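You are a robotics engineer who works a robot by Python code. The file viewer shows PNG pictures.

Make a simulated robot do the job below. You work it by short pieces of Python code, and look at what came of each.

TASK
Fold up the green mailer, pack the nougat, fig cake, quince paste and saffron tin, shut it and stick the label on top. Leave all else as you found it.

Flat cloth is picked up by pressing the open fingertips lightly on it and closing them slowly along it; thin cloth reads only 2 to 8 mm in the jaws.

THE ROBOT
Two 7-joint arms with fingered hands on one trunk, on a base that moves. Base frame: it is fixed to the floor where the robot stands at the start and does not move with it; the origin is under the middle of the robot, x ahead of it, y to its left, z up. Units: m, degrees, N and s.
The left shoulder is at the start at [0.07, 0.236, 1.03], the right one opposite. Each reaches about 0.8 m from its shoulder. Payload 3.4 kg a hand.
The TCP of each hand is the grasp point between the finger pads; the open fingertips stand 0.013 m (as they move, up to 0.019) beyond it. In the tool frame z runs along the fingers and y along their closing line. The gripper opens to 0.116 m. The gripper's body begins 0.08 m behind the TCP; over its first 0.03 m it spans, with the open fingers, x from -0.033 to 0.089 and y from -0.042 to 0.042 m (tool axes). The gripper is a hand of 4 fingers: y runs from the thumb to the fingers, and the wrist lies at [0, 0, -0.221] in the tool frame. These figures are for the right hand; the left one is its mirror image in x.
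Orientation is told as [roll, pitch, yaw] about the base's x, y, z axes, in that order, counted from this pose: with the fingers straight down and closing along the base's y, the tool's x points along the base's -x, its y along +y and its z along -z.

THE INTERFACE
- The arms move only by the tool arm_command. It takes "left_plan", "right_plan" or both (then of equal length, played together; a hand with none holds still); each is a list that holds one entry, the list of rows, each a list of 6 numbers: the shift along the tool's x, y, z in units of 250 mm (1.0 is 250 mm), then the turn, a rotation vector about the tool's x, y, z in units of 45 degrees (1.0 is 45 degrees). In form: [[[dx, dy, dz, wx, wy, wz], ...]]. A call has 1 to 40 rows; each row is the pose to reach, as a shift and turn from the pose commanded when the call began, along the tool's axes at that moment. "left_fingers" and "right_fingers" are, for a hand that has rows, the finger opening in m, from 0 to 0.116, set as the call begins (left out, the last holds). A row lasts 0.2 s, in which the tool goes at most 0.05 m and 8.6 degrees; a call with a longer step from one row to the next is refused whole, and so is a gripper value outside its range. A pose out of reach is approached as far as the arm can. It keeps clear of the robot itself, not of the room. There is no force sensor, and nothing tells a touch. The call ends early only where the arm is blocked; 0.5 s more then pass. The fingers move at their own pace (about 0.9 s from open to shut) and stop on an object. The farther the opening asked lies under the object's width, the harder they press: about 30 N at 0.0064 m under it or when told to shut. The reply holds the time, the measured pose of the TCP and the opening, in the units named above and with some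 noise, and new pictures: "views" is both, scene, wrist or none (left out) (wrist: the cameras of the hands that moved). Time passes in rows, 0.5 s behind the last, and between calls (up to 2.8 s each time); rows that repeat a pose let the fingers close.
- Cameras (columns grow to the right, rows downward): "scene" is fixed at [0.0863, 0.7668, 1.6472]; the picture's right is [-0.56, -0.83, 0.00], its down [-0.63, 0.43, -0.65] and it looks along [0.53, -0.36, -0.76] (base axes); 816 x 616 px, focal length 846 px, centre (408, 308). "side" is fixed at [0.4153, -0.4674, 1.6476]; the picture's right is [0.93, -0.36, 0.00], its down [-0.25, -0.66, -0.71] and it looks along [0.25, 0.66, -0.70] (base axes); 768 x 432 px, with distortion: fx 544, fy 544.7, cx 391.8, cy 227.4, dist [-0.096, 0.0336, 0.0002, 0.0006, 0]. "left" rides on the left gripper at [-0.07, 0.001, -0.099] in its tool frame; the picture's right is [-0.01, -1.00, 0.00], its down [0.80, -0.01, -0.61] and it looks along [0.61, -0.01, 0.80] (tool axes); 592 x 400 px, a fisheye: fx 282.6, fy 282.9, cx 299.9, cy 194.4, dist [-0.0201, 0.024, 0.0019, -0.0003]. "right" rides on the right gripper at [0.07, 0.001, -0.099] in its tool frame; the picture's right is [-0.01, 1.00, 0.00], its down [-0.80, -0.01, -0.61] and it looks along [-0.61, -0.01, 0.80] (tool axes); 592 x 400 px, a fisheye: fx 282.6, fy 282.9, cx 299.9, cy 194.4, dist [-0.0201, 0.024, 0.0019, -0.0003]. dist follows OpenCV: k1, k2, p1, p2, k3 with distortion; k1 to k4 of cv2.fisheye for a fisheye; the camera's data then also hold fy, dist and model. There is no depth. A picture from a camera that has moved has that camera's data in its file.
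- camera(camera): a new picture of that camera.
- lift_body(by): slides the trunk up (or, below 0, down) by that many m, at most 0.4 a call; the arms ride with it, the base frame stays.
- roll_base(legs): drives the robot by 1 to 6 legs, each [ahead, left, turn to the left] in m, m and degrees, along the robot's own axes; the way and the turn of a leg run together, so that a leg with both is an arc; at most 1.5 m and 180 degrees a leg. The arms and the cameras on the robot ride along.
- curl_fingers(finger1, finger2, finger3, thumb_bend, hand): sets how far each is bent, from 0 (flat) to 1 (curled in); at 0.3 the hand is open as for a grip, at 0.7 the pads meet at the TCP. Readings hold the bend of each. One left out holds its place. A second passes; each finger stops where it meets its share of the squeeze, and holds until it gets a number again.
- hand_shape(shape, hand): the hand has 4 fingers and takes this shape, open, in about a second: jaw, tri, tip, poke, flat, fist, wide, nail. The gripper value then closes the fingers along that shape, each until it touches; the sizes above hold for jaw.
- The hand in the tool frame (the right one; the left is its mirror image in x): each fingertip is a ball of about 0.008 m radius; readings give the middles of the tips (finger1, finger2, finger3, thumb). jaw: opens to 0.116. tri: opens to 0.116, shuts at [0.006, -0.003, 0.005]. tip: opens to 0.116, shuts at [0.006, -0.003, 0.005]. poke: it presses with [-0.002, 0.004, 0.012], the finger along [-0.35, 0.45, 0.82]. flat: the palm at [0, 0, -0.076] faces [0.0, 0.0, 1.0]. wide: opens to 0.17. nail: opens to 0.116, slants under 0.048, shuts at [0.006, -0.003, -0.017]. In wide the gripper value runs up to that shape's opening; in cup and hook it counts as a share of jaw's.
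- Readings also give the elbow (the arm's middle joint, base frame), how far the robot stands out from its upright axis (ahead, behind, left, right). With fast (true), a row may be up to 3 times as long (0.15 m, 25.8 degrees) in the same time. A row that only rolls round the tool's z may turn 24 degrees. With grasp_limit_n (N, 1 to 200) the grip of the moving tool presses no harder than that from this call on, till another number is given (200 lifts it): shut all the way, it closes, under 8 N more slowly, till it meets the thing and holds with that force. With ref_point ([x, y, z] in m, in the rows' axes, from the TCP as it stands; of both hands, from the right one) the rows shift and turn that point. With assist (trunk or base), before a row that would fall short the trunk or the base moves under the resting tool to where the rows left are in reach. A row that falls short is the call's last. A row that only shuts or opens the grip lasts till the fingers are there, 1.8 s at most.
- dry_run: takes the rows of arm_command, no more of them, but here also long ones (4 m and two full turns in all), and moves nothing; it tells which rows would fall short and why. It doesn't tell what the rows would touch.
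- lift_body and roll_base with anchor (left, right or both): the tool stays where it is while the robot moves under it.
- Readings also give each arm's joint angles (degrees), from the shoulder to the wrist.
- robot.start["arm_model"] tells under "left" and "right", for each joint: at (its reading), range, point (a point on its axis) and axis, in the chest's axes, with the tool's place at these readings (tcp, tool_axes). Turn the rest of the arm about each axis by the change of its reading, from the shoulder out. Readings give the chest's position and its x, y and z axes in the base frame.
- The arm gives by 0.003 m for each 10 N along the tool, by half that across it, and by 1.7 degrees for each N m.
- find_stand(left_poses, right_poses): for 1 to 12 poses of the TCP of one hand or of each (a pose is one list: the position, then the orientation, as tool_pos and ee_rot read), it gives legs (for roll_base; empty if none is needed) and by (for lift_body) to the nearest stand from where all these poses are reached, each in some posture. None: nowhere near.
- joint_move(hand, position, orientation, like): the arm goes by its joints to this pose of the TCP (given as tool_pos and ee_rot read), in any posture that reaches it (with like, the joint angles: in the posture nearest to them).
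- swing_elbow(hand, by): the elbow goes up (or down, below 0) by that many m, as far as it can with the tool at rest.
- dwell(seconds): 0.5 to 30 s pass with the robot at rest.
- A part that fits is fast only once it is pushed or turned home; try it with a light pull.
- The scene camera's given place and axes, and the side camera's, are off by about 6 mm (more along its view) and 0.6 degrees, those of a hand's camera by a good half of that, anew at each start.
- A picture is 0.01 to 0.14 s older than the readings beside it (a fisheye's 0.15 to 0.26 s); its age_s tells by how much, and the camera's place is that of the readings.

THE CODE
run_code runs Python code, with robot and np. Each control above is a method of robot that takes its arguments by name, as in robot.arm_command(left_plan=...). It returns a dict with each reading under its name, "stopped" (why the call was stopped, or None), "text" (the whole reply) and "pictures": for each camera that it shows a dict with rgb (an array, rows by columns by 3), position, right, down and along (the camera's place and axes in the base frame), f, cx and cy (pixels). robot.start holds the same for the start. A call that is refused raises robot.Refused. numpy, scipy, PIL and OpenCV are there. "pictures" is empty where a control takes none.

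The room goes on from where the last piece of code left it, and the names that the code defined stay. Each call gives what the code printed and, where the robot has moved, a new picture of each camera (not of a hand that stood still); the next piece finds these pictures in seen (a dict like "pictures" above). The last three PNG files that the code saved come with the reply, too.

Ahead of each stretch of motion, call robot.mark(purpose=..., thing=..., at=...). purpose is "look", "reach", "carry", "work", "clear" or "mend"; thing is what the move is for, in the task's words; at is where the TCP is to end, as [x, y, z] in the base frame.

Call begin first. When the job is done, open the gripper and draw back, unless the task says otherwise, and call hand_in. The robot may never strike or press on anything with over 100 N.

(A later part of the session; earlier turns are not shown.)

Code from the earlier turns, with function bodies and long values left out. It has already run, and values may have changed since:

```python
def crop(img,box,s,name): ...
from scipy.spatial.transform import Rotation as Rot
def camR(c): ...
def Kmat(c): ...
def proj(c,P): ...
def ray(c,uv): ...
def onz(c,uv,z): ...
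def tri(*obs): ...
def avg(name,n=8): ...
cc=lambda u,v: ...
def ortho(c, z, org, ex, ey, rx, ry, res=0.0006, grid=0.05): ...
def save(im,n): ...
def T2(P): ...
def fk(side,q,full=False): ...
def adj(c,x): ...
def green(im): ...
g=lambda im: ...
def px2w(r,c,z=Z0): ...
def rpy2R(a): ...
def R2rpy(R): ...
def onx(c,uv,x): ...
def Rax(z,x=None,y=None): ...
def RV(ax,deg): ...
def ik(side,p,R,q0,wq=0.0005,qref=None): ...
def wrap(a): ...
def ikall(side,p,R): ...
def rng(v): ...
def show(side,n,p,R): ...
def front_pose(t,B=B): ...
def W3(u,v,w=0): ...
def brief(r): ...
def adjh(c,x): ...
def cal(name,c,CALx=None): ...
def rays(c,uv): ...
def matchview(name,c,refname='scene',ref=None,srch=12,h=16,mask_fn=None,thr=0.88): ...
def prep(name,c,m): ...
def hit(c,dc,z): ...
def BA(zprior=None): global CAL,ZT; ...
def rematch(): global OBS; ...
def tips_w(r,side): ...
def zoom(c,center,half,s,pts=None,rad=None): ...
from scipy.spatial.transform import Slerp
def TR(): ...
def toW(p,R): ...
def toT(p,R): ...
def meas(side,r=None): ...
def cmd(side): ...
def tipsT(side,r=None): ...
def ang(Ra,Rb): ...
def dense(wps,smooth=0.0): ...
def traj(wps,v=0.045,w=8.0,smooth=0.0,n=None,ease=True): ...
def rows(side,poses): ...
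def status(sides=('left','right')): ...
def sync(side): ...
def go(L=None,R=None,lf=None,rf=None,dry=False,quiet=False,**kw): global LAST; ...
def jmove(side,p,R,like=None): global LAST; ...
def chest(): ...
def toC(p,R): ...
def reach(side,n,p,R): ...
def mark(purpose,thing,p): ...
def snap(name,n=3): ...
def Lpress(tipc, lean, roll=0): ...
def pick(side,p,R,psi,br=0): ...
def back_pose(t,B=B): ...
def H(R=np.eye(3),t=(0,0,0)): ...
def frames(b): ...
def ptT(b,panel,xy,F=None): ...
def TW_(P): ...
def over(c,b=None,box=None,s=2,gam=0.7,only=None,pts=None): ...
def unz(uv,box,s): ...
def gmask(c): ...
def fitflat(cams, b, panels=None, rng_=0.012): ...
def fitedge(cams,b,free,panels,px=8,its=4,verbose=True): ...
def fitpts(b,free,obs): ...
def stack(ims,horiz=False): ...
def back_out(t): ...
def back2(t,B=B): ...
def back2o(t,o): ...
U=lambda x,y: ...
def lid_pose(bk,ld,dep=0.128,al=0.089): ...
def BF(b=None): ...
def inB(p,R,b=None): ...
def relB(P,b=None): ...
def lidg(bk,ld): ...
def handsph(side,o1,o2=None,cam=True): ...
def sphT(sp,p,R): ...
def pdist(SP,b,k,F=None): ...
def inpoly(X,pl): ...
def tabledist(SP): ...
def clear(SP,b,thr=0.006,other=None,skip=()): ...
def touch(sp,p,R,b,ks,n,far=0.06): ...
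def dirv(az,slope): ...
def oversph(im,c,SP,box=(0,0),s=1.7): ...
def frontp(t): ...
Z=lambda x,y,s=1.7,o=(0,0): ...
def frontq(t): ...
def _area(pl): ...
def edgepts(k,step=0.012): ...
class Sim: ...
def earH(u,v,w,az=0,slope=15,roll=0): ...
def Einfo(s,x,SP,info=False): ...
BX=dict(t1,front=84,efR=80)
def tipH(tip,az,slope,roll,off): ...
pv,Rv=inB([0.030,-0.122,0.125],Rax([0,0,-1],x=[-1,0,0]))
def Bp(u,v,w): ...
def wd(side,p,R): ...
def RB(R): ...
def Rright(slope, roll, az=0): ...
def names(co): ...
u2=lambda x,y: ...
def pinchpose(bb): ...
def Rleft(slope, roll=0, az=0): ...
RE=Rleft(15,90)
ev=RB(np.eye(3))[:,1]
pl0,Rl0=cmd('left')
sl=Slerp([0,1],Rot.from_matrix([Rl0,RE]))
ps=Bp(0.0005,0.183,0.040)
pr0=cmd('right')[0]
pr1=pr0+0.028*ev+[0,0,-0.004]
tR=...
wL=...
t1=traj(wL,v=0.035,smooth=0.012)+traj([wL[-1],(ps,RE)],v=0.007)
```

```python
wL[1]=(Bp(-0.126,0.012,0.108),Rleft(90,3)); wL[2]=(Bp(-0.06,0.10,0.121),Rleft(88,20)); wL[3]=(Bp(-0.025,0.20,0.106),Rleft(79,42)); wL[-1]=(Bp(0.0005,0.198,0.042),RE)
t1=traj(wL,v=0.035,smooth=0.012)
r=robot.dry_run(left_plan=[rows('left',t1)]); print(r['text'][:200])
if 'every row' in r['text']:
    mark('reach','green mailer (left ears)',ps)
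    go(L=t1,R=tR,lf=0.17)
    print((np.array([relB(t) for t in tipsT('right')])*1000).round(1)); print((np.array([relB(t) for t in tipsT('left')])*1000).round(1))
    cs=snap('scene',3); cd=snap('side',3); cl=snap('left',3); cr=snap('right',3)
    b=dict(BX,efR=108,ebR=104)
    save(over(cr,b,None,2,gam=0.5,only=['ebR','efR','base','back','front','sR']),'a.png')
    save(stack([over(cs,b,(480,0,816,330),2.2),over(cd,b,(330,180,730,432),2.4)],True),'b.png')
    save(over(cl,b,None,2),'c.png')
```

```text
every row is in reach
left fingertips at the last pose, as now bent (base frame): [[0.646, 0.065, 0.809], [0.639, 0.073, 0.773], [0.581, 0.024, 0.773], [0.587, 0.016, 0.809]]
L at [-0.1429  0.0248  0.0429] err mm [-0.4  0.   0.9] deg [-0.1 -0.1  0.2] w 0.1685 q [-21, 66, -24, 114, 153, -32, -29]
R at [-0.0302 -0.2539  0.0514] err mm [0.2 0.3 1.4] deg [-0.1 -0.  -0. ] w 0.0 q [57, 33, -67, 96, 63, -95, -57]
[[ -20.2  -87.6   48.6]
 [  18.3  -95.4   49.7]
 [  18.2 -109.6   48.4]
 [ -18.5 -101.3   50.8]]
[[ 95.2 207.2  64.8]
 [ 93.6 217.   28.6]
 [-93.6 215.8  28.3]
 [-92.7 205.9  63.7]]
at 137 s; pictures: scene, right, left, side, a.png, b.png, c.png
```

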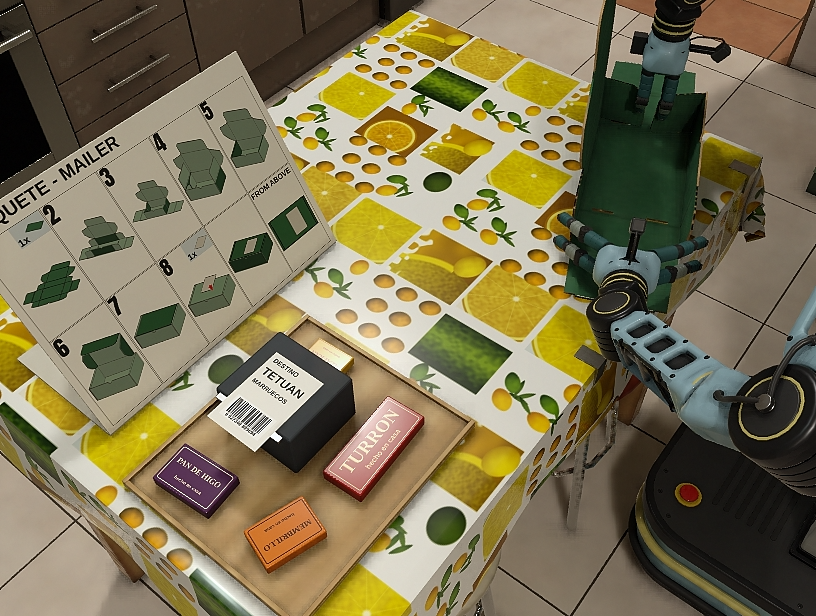

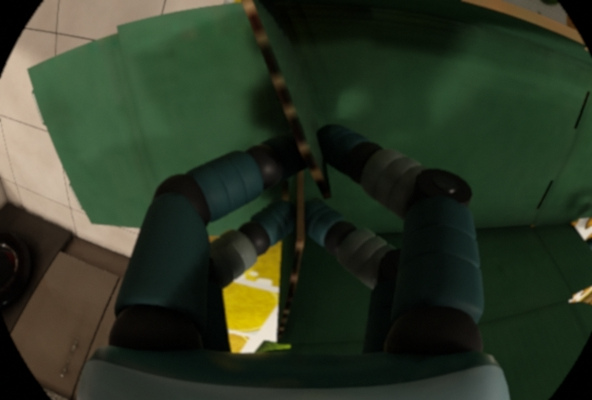

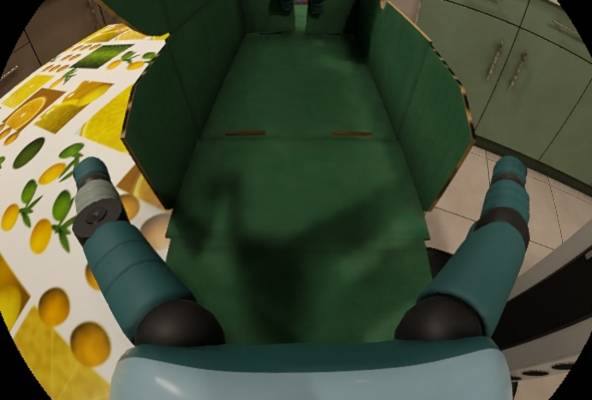

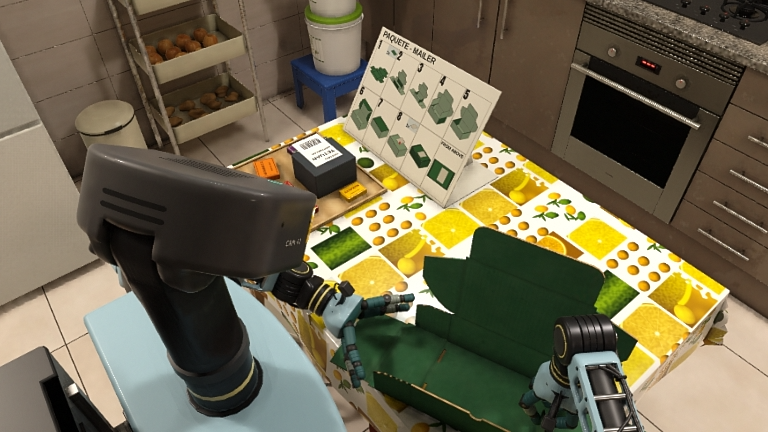

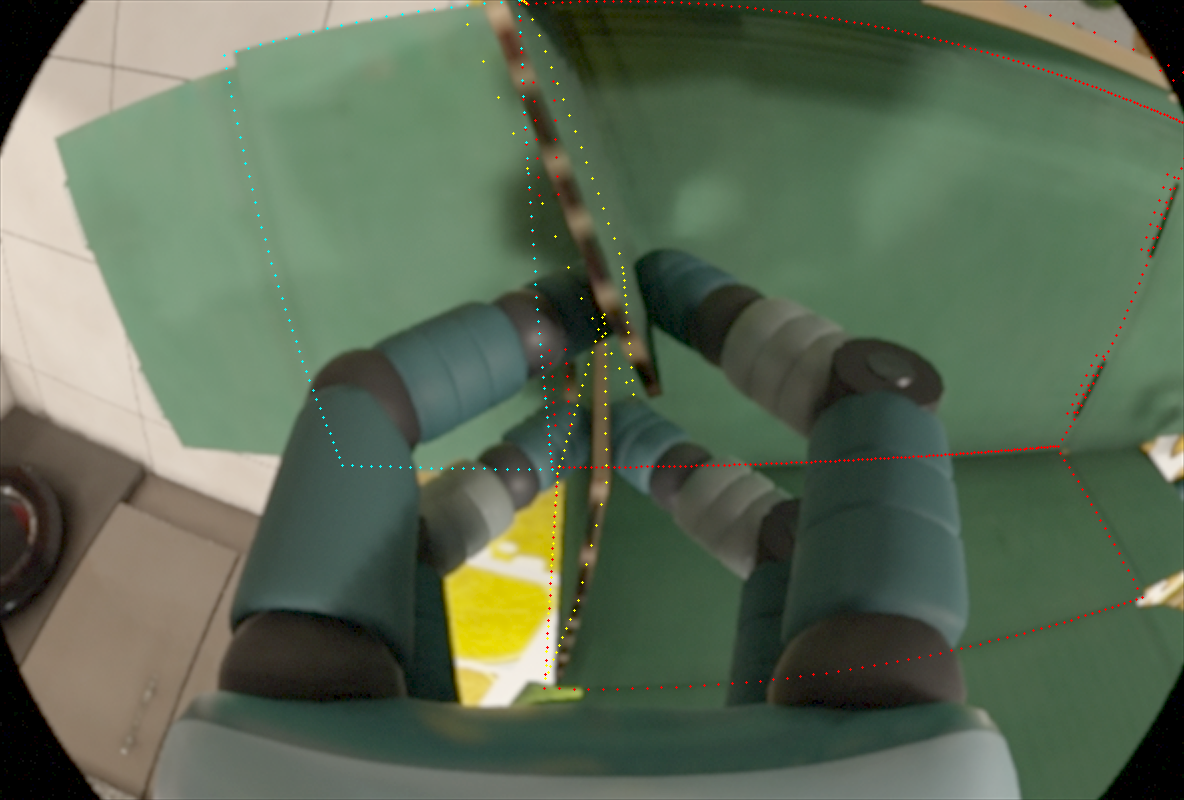

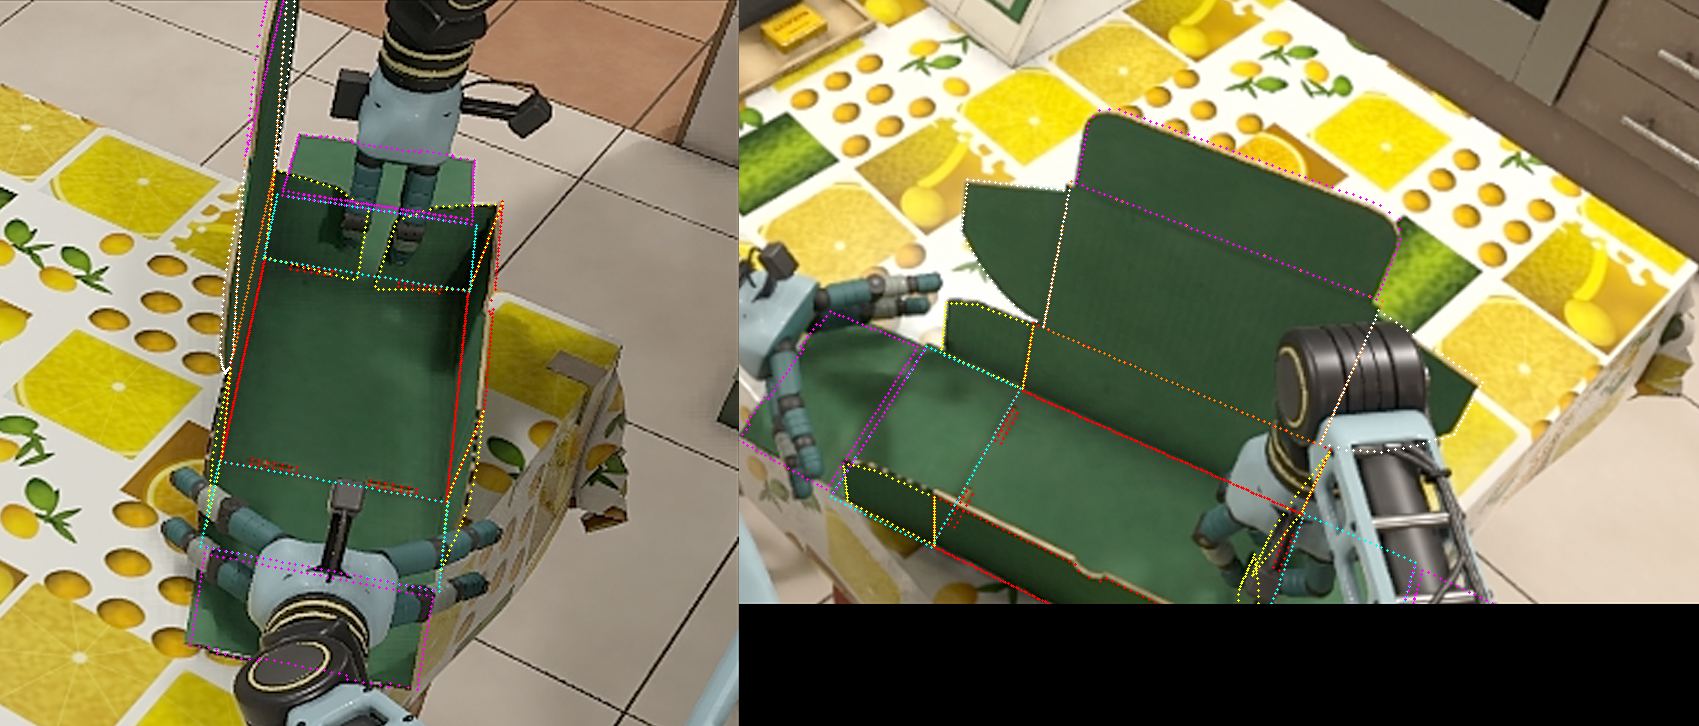

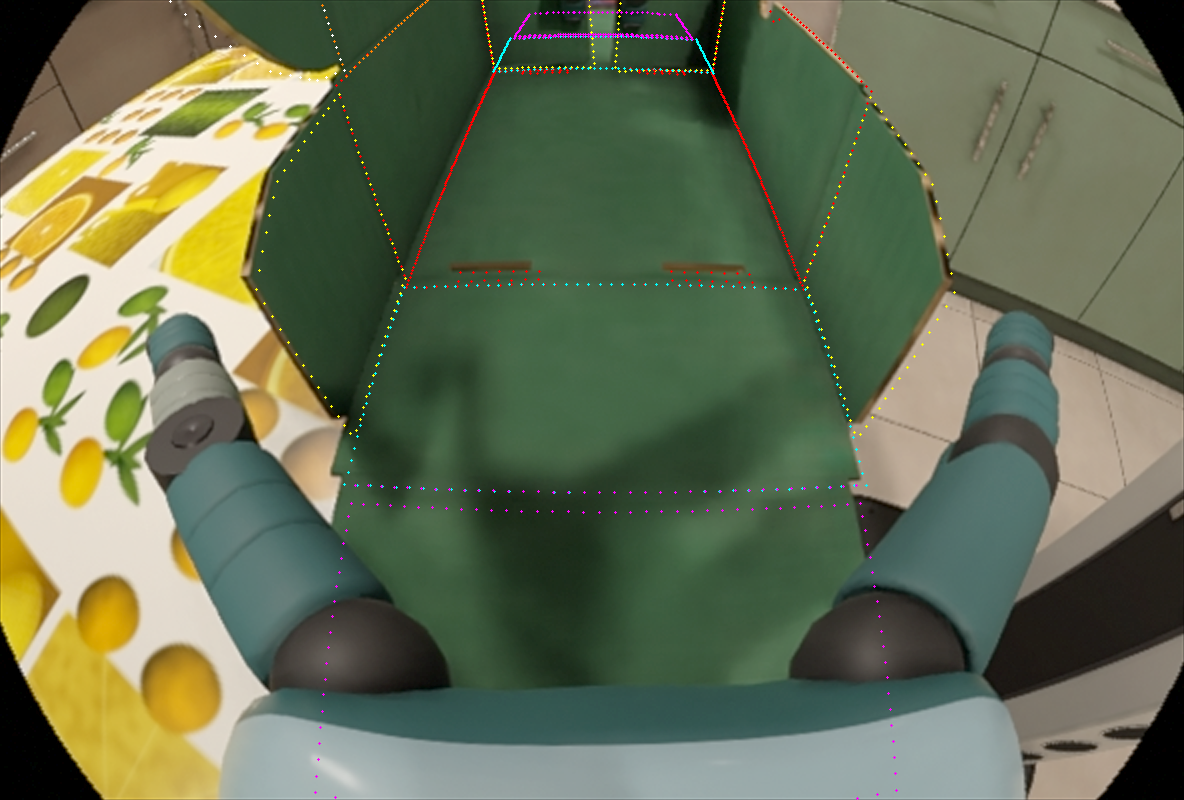

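```python
b=dict(BX,efR=111,ebR=102,front=88,back=87)
b=fitedge([cs,cd,cl,cr],b,['u','v','yaw','front','back','lid','efL','ebL'],['sL','iL','sR','iR','efL','ebL','lid','tuck','wL','wR'],px=6)
for c,nm in((cl,'left'),):
    obs=[(cl,'ebL',(0.065,0.073),u2(247,277)),(cl,'ebL',(0.005,0.072),u2(334,416)),(cl,'efL',(-0.065,0.073),u2(948,282)),(cl,'efL',(-0.005,0.072),u2(862,420)),(cl,'sL',(0.0775,0.085),u2(332,475)),(cl,'sL',(-0.0775,0.085),u2(859,478)),
    (cl,'base',(0.055,0.112),u2(451,267)),(cl,'base',(0.026,0.112),u2(531,265)),(cl,'base',(-0.026,0.112),u2(663,267)),(cl,'base',(-0.055,0.112),u2(745,269))]
    b2=fitpts(b,['u','v','yaw','front','back'],obs)
for bb in(b,b2): print([ (relB(ptT(bb,k,xy)[0])*1000).round(1).tolist() for k,xy in(('ebL',(0.06,0.073)),('efL',(-0.06,0.073)))])
r=robot.dry_run(left_plan=[rows('left',traj([cmd('left'),(Bp(0.002,0.085,0.04),RE)],v=0.012))]); print(r['text'][:300])
```

```text
{'u': -0.0677, 'v': -0.1568, 'yaw': 22.0, 'front': 85.2, 'back': 85.8, 'lid': -0.1, 'efL': 0.8, 'ebL': -2.5} n 134 mad px 0.50
{'u': -0.0642, 'v': -0.1618, 'yaw': 21.9, 'front': 82.8, 'back': 87.3} res [-0.  -0.1  2.   1.6  0.1 -0.1 -9.2  1.4  3.  -2.5 -3.1 -2.   2.6  1.1 -0.8  1.3  1.1  0.7 -3.1  0.9]
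[[85.9, 189.2, 60.6], [-78.7, 190.0, 60.9]]
[[85.9, 183.2, 60.8], [-79.6, 184.1, 60.7]]
every row is in reach
left fingertips at the last pose, as now bent (base frame): [[0.751, 0.03, 0.812], [0.744, 0.037, 0.775], [0.601, -0.085, 0.775], [0.609, -0.092, 0.812]]
at 137 s; pictures: scene, side
```

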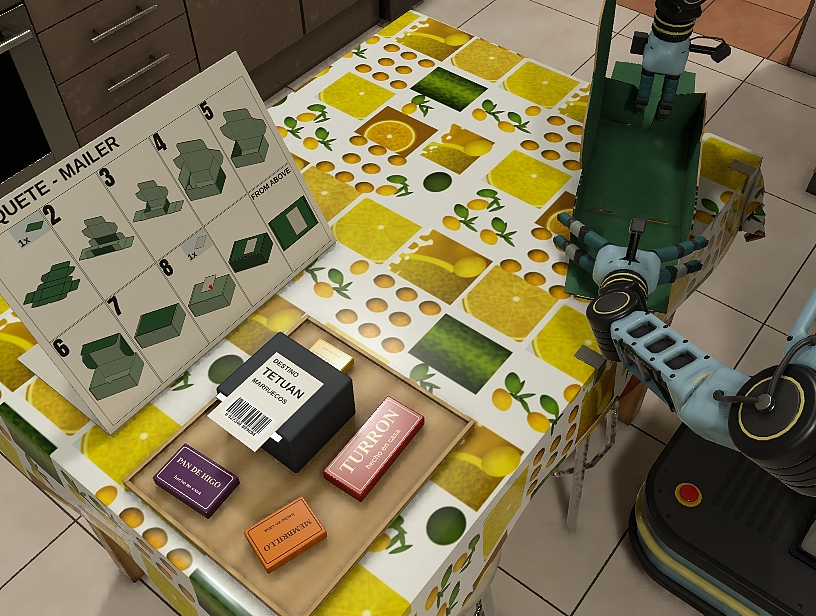

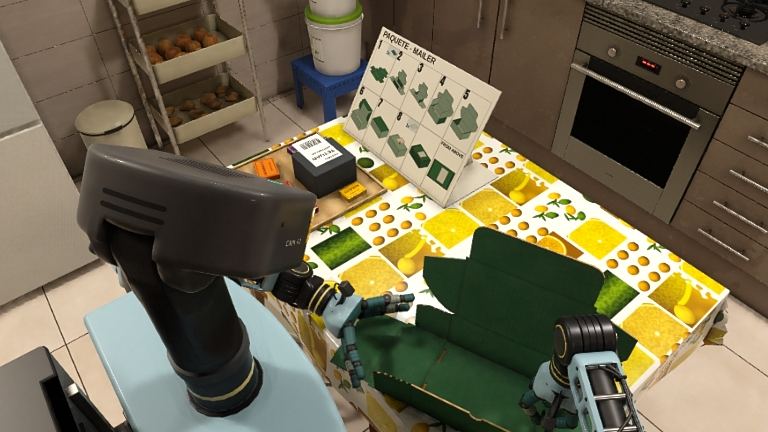

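```python
mark('work','green mailer (left ears)',Bp(0.002,0.086,0.035))
go(L=traj([cmd('left'),(Bp(0.003,0.181,0.035),RE)],n=3,ease=False),quiet=True)
go(L=traj([cmd('left'),(Bp(0.003,0.170,0.035),RE)],n=6,ease=False),lf=0.054)
print((np.array([relB(t) for t in tipsT('left')])*1000).round(1))
```

```text
L at [-0.1286  0.001   0.0345] err mm [ 0.9  1.3 -0.5] deg [-0.1 -0.1  0.3] w 0.0371 q [-16, 58, -26, 112, 138, -31, -18]
R at [-0.0299 -0.2535  0.0514] err mm [0.6 0.7 1.4] deg [-0.  -0.2 -0. ] w 0.0 q [57, 33, -67, 96, 63, -95, -57]
[[ 24.8 164.2  52. ]
 [ 20.6 173.7  16. ]
 [-12.7 174.2  15.8]
 [-23.2 163.   52.3]]
at 140 s; pictures: scene, left, side
```

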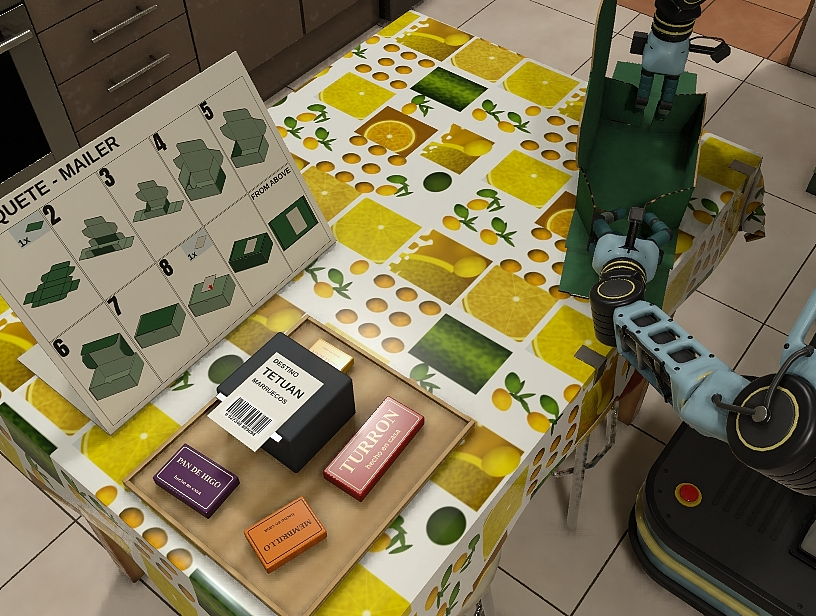

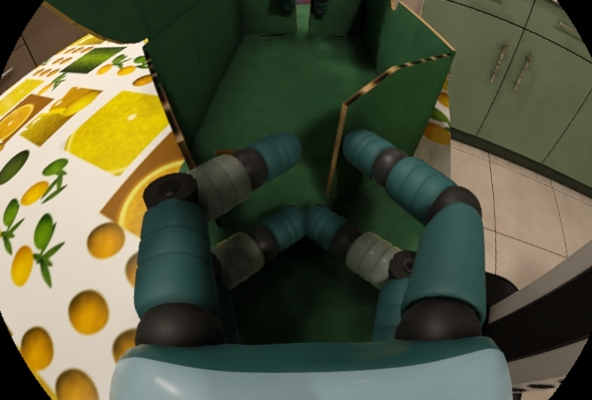

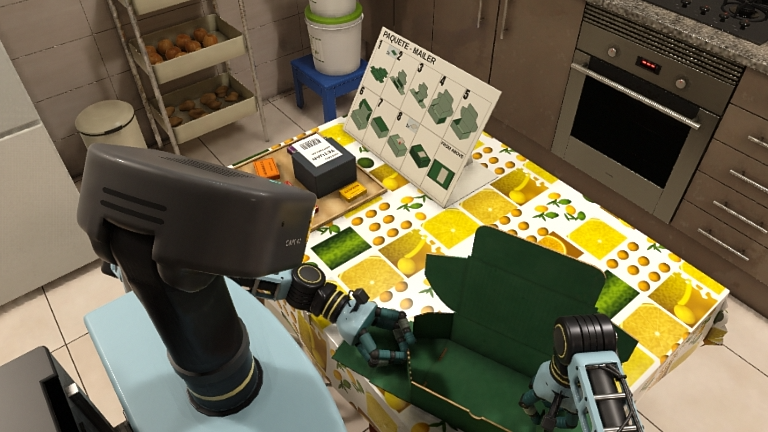

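```python
cs=snap('scene',3); cd=snap('side',3); cl=snap('left',3); cr=snap('right',3)
b=dict(BX,efR=111,ebR=102,front=88,back=86,efL=55)
b=fitedge([cs,cd,cr],b,['u','v','yaw','back','lid'],['sL','iL','sR','iR','lid','tuck','wL','wR'],px=10)
b=fitedge([cs,cd,cl],b,['ebL','front'],['ebL','front'],px=10)
print((np.array([relB(t) for t in tipsT('right')])*1000).round(1))
save(over(cr,b,None,2,gam=0.5,only=['ebR','efR','base','back','front','sR']),'a.png')
save(stack([over(cs,b,(480,0,816,330),2.6),over(cd,b,(300,180,660,432),2.6)],True),'b.png')
save(over(cl,b,None,2),'c.png')
```

```text
{'u': -0.0652, 'v': -0.1546, 'yaw': 20.7, 'back': 86.9, 'lid': -1.3} n 134 mad px 0.34
{'ebL': -1.4, 'front': 86.0} n 21 mad px 0.47
[[ -19.5  -87.3   46.9]
 [  18.7  -95.2   49.8]
 [  18.7 -109.4   48.5]
 [ -18.1 -101.1   50.7]]
at 140 s; pictures: a.png, b.png, c.png
```

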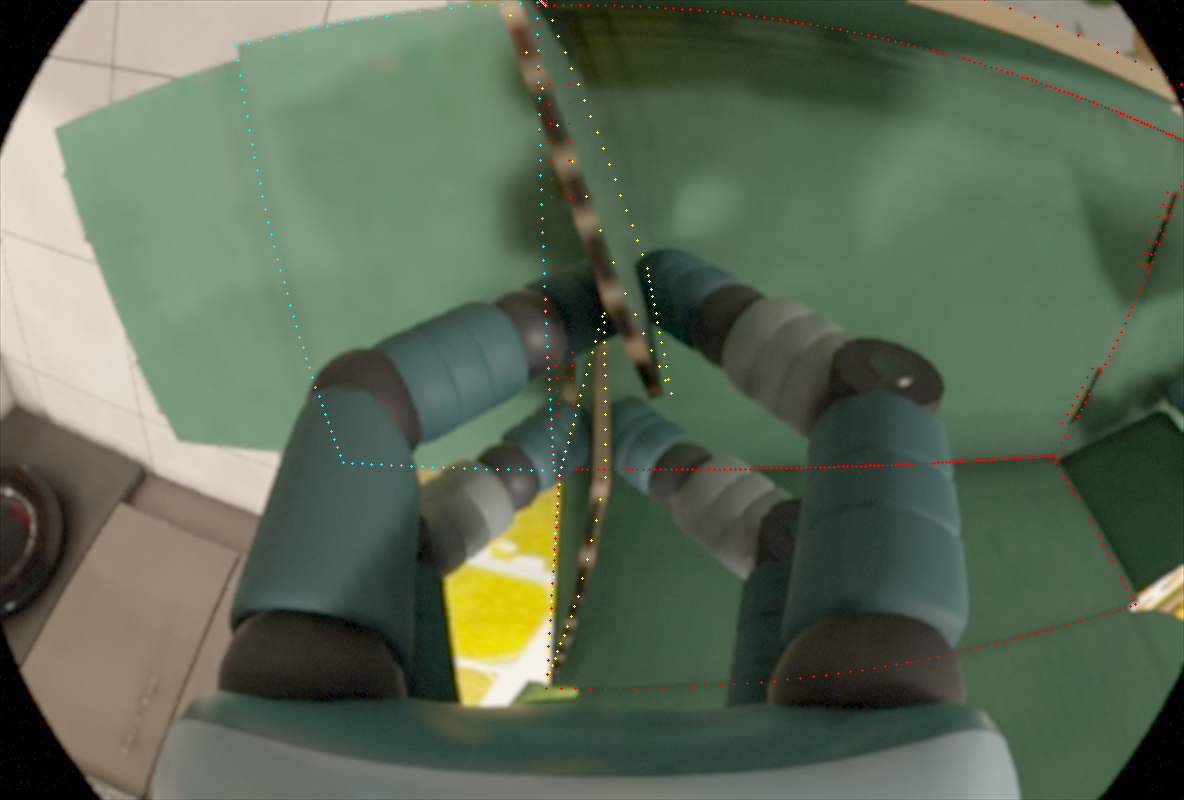

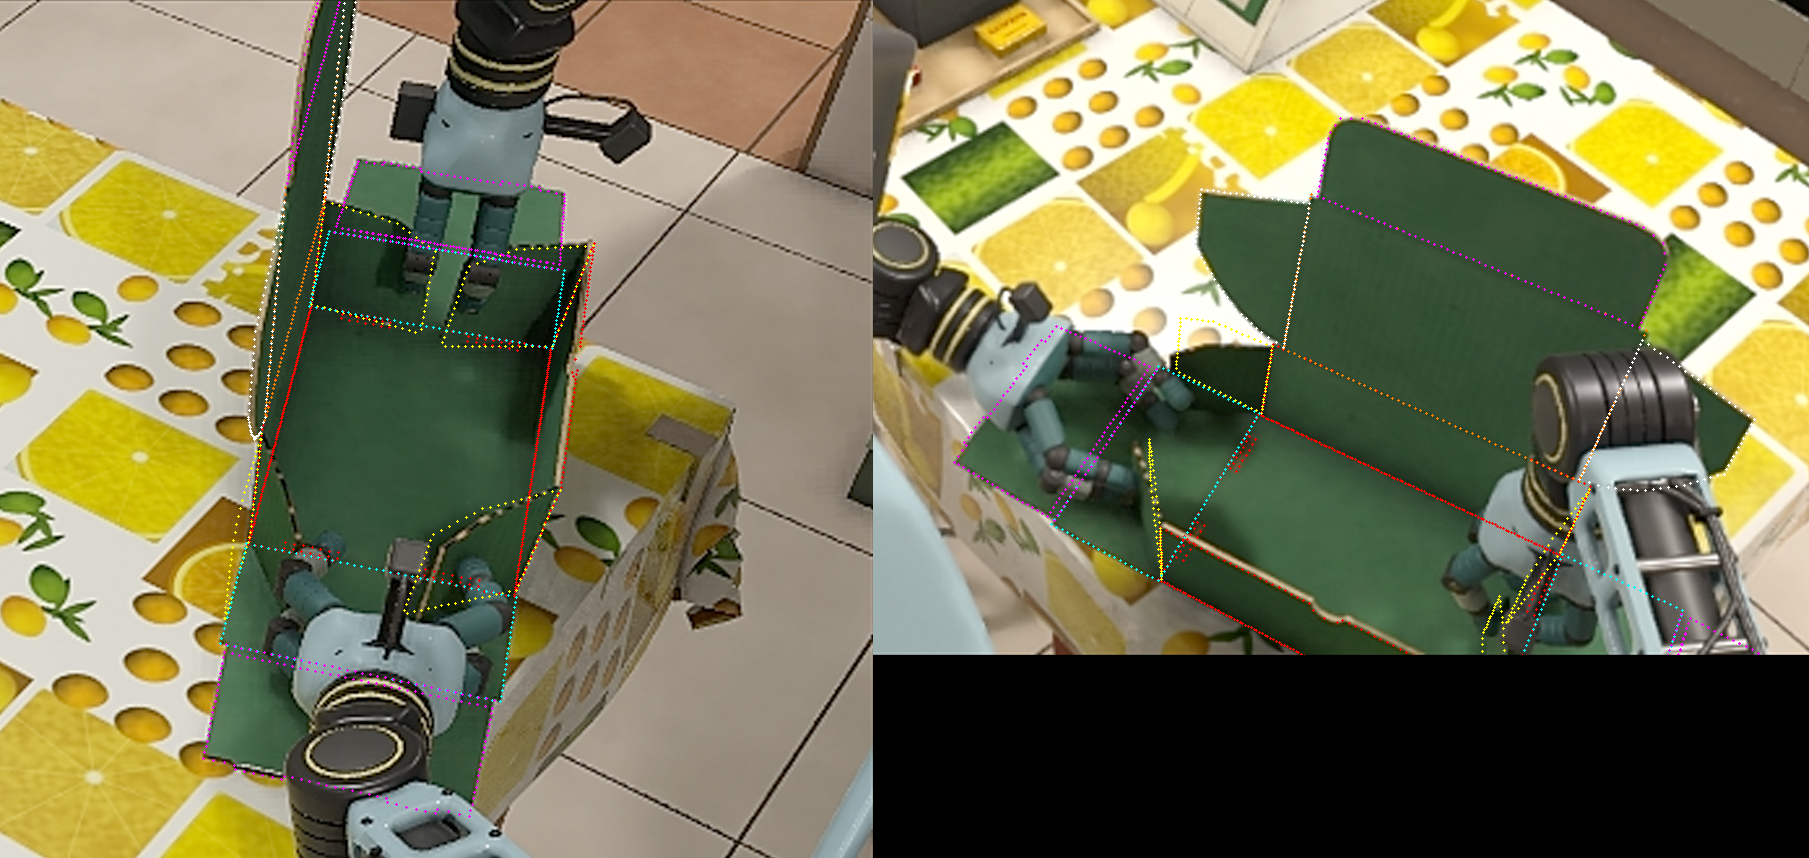

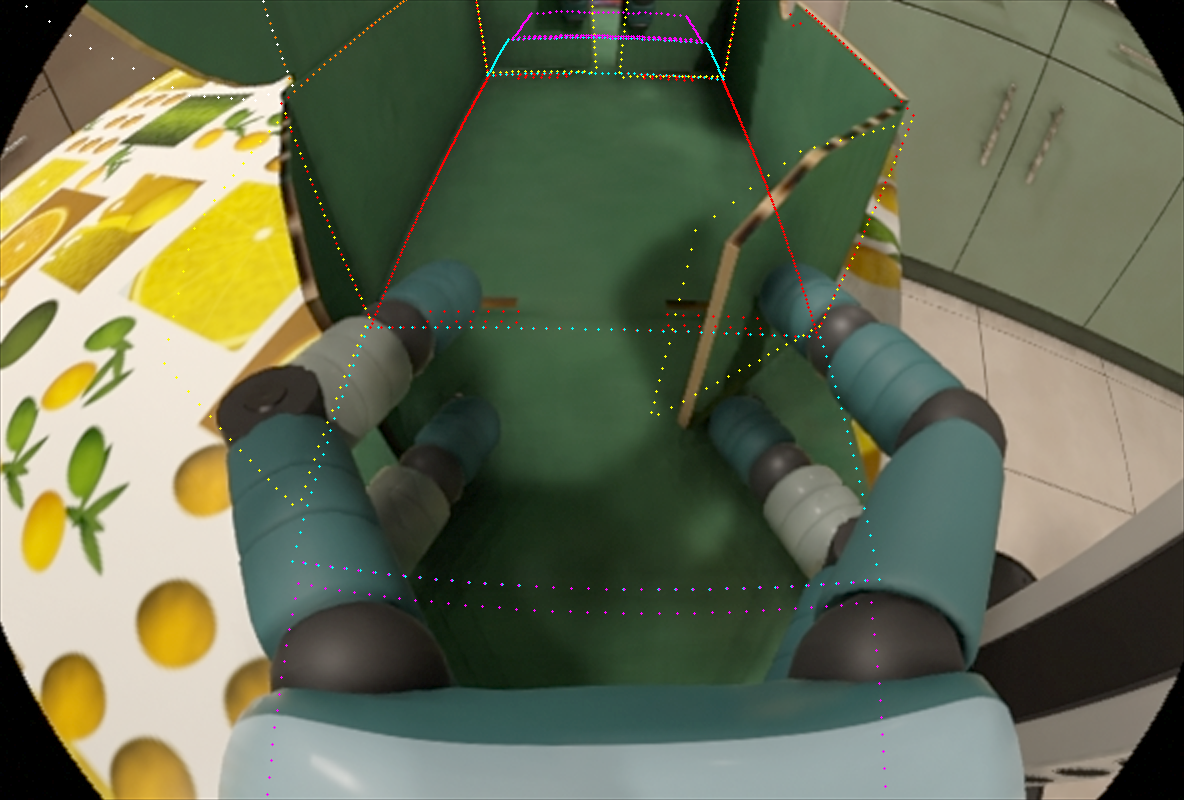

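```python
BX.update({k:b[k] for k in('u','v','yaw','back','lid')}); BX.update(front=87,efR=109,ebR=101,efL=29,ebL=29)
ev=RB(np.eye(3))[:,1]; eu=RB(np.eye(3))[:,0]; RE=Rleft(15,90); print(relB(cmd('left')[0]))
def yawed(bb,dy,c):
    Rz=RV([0,0,1],dy)[:2,:2]; q=c[:2]+Rz@(np.array([bb['u'],bb['v']])-c[:2]); return dict(bb,u=q[0],v=q[1],yaw=bb['yaw']+dy)
bt=yawed(BX,2.0,cmd('right')[0]); pend=ptT(bt,'base',[[0.001,0.086,0.034]])[0]; Rend=RV([0,0,1],2.0)@RE
S=Sim(BX,['efL','ebL'],mx=dict(efL=50,ebL=50))
S.run(handsph('left',0.11),[(Bp(0.001,0.198,0.036),RE),(Bp(0.001,0.155,0.035),RE)],every=4)
S.run(lambda t:handsph('left',max(0.056,0.11-0.2*t)),[(Bp(0.001,0.155,0.035),RE),(Bp(0.001,0.088,0.035),RE)],every=3,ds=0.002)
```

```text
[-0.0055  0.1671  0.035 ]
0 [  1 195  36] {'efL': 29, 'ebL': 29} {} 
4 [  1 184  36] {'efL': 29, 'ebL': 29} {} 
8 [  1 172  35] {'efL': 30, 'ebL': 29} {'efL': (48, 0.1, [-51, 50])} 
12 [  1 161  35] {'efL': 38, 'ebL': 36} {'efL': (48, 1.0, [-50, 39]), 'ebL': (16, 0.8, [50, 38])} 
14 [  1 155  35] {'efL': 44, 'ebL': 41} {'efL': (48, 1.8, [-50, 34]), 'ebL': (16, 1.6, [50, 33])} 
0 [  1 153  35] {'efL': 46, 'ebL': 44} {'efL': (48, 2.2, [-50, 32]), 'ebL': (16, 1.9, [50, 31])} 
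3 [  1 147  35] {'efL': 64, 'ebL': 62} {'efL': (48, 2.6, [-50, 33]), 'ebL': (16, 2.7, [50, 32])} 
6 [  1 141  35] {'efL': 78, 'ebL': 77} {'efL': (48, 2.3, [-49, 38]), 'ebL': (16, 2.4, [49, 36])} 
9 [  1 135  35] {'efL': 87, 'ebL': 87} {'efL': (48, 1.9, [-49, 45]), 'ebL': (16, 2.0, [49, 43])} 
12 [  1 129  35] {'efL': 95, 'ebL': 95} {'efL': (48, 2.0, [-49, 44]), 'ebL': (16, 2.1, [49, 42])} 
15 [  1 123  35] {'efL': 103, 'ebL': 103} {'efL': (48, 2.0, [-49, 43]), 'ebL': (16, 2.1, [49, 41])} 
18 [  1 118  35] {'efL': 110, 'ebL': 111} {'efL': (48, 2.0, [-49, 44]), 'ebL': (16, 2.0, [49, 42])} 
21 [  1 112  35] {'efL': 117, 'ebL': 118} {'efL': (48, 1.9, [-49, 45]), 'ebL': (16, 2.0, [49, 43])} 
24 [  1 106  35] {'efL': 124, 'ebL': 125} {'efL': (48, 1.8, [-49, 47]), 'ebL': (16, 1.9, [49, 46])} 
27 [  1 100  35] {'efL': 129, 'ebL': 131} {'efL': (48, 1.7, [-49, 50]), 'ebL': (16, 1.8, [49, 48])} 
30 [ 1 94 35] {'efL': 134, 'ebL': 136} {'efL': (48, 1.6, [-49, 53]), 'ebL': (16, 1.7, [49, 52])} 
33 [ 1 88 35] {'efL': 137, 'ebL': 139} {'efL': (48, 7.7, [-49, 57]), 'ebL': (16, 12.7, [49, 55])}
at 140 s; pictures: none, as the robot has not moved
```

```python
mark('mend','green mailer (left ears)',Bp(0.001,0.196,0.036))
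pr0=cmd('right')[0]
go(L=traj([cmd('left'),(Bp(0.001,0.196,0.036),RE)],n=2,ease=False),R=traj([(pr0,Rv),(pr0+[0,0,-0.0025],Rv)],n=2,ease=False),quiet=True)
mark('work','green mailer (left ears)',pend)
go(L=traj([cmd('left'),(Bp(0.001,0.192,0.036),RE)],n=2,ease=False)+traj([(Bp(0.001,0.192,0.036),RE),(Bp(0.001,0.158,0.035),RE)],n=4,ease=False),lf=0.11)
print((np.array([relB(t) for t in tipsT('left')])*1000).round(1))
cl=snap('left',1); save(over(cl,dict(BX,efL=42,ebL=42),None,2,only=['efL','ebL','base']),'c.png')
```

```text
L at [-0.1197 -0.0067  0.0343] err mm [ 0.6 -0.2 -0.7] deg [-0.  0. -0.] w 0.1095 q [-12, 57, -28, 110, 136, -33, -14]
R at [-0.0286 -0.2528  0.0488] err mm [1.9 1.5 1.3] deg [-0.2 -0.3 -0. ] w 0.0003 q [57, 33, -68, 96, 63, -95, -57]
[[ 62.7 147.3  51.7]
 [ 63.6 158.1  15. ]
 [-60.8 157.6  14.7]
 [-61.8 148.7  51.1]]
at 143 s; pictures: scene, right, left, side, c.png
```

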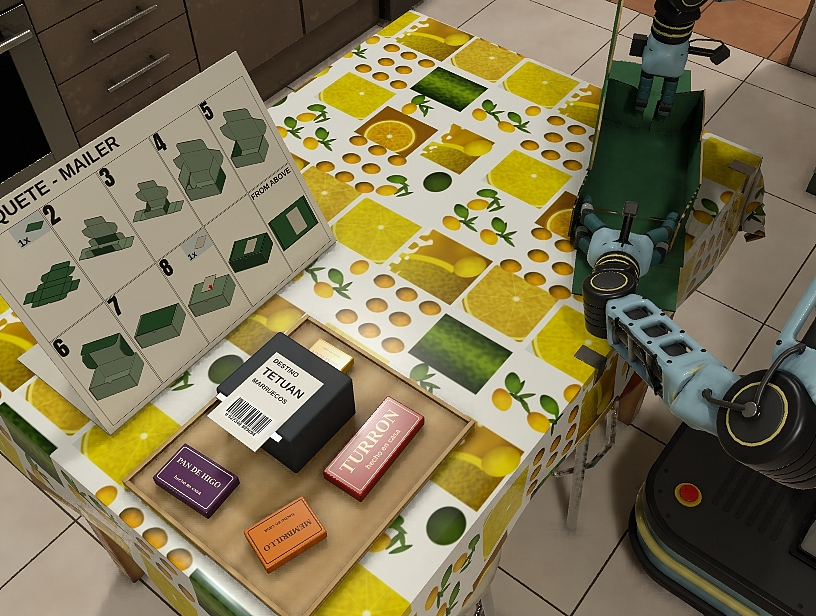

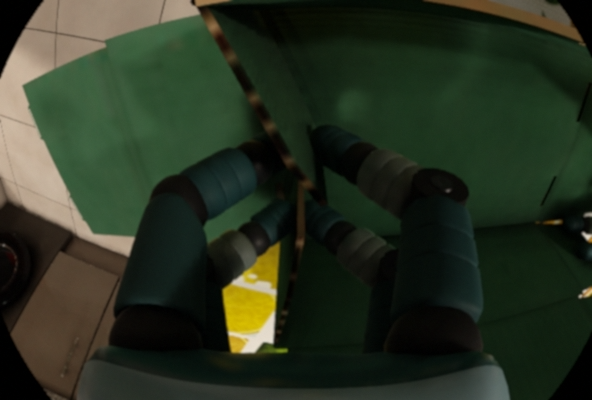

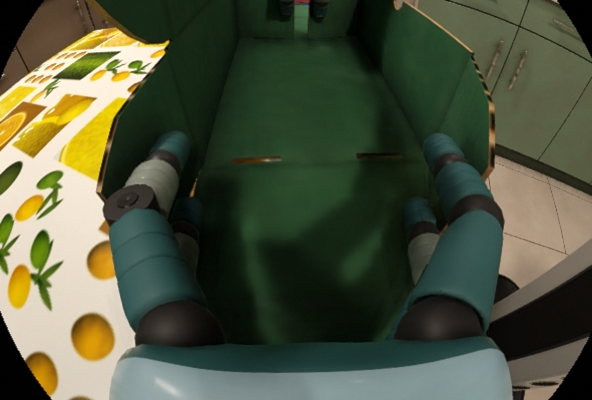

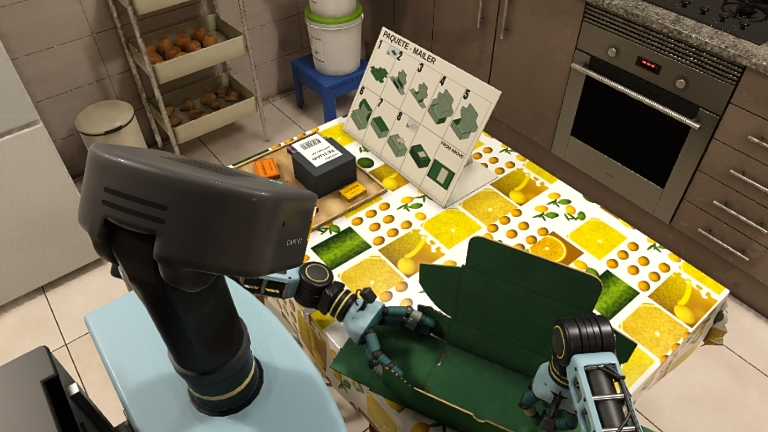

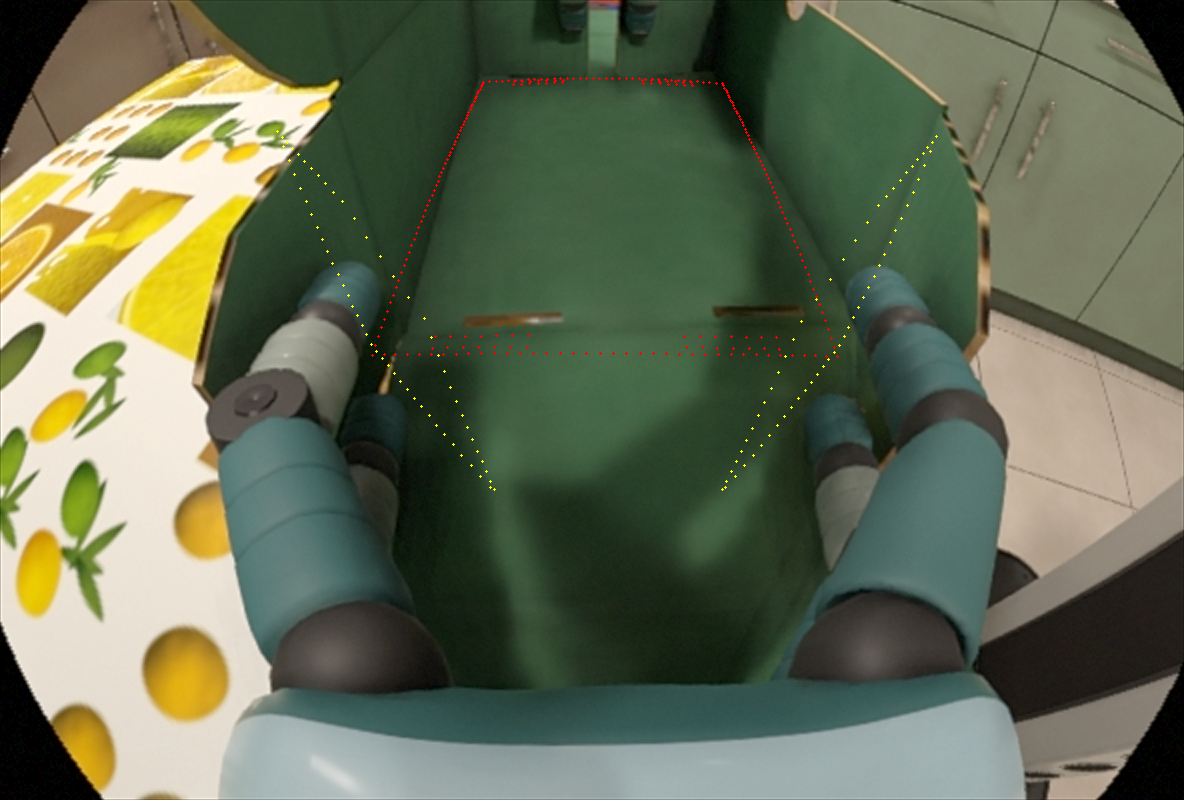

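```python
cs=snap('scene',3); cd=snap('side',3); cl=snap('left',3); cr=snap('right',3)
b=dict(BX,efR=115,ebR=102,front=90,back=91,efL=10,ebL=10,yaw=23.5,u=-0.071,v=-0.160)
b=fitedge([cs,cd,cr],b,['u','v','yaw','back','lid'],['sL','iL','sR','iR','lid','tuck','wL','wR'],px=12)
b=fitedge([cs,cd,cl,cr],b,['ebL','efL','front'],['ebL','efL','front'],px=14)
print((np.array([relB(t) for t in tipsT('right')])*1000).round(1))
save(over(cr,b,None,2,gam=0.5,only=['ebR','efR','base','back','front','sR']),'a.png')
save(stack([over(cs,b,(480,0,816,330),2.6),over(cd,b,(300,180,660,432),2.6)],True),'b.png')
save(over(cl,b,None,2),'c.png')
```

```text
{'u': -0.0661, 'v': -0.16, 'yaw': 23.6, 'back': 89.5, 'lid': -0.1} n 99 mad px 0.48
{'ebL': 57.5, 'efL': 15.8, 'front': 86.3} n 18 mad px 0.27
[[ -19.5  -93.5   45.5]
 [  18.6  -97.3   47.1]
 [  18.9 -111.5   45.9]
 [ -18.9 -108.5   45.8]]
at 143 s; pictures: a.png, b.png, c.png
```

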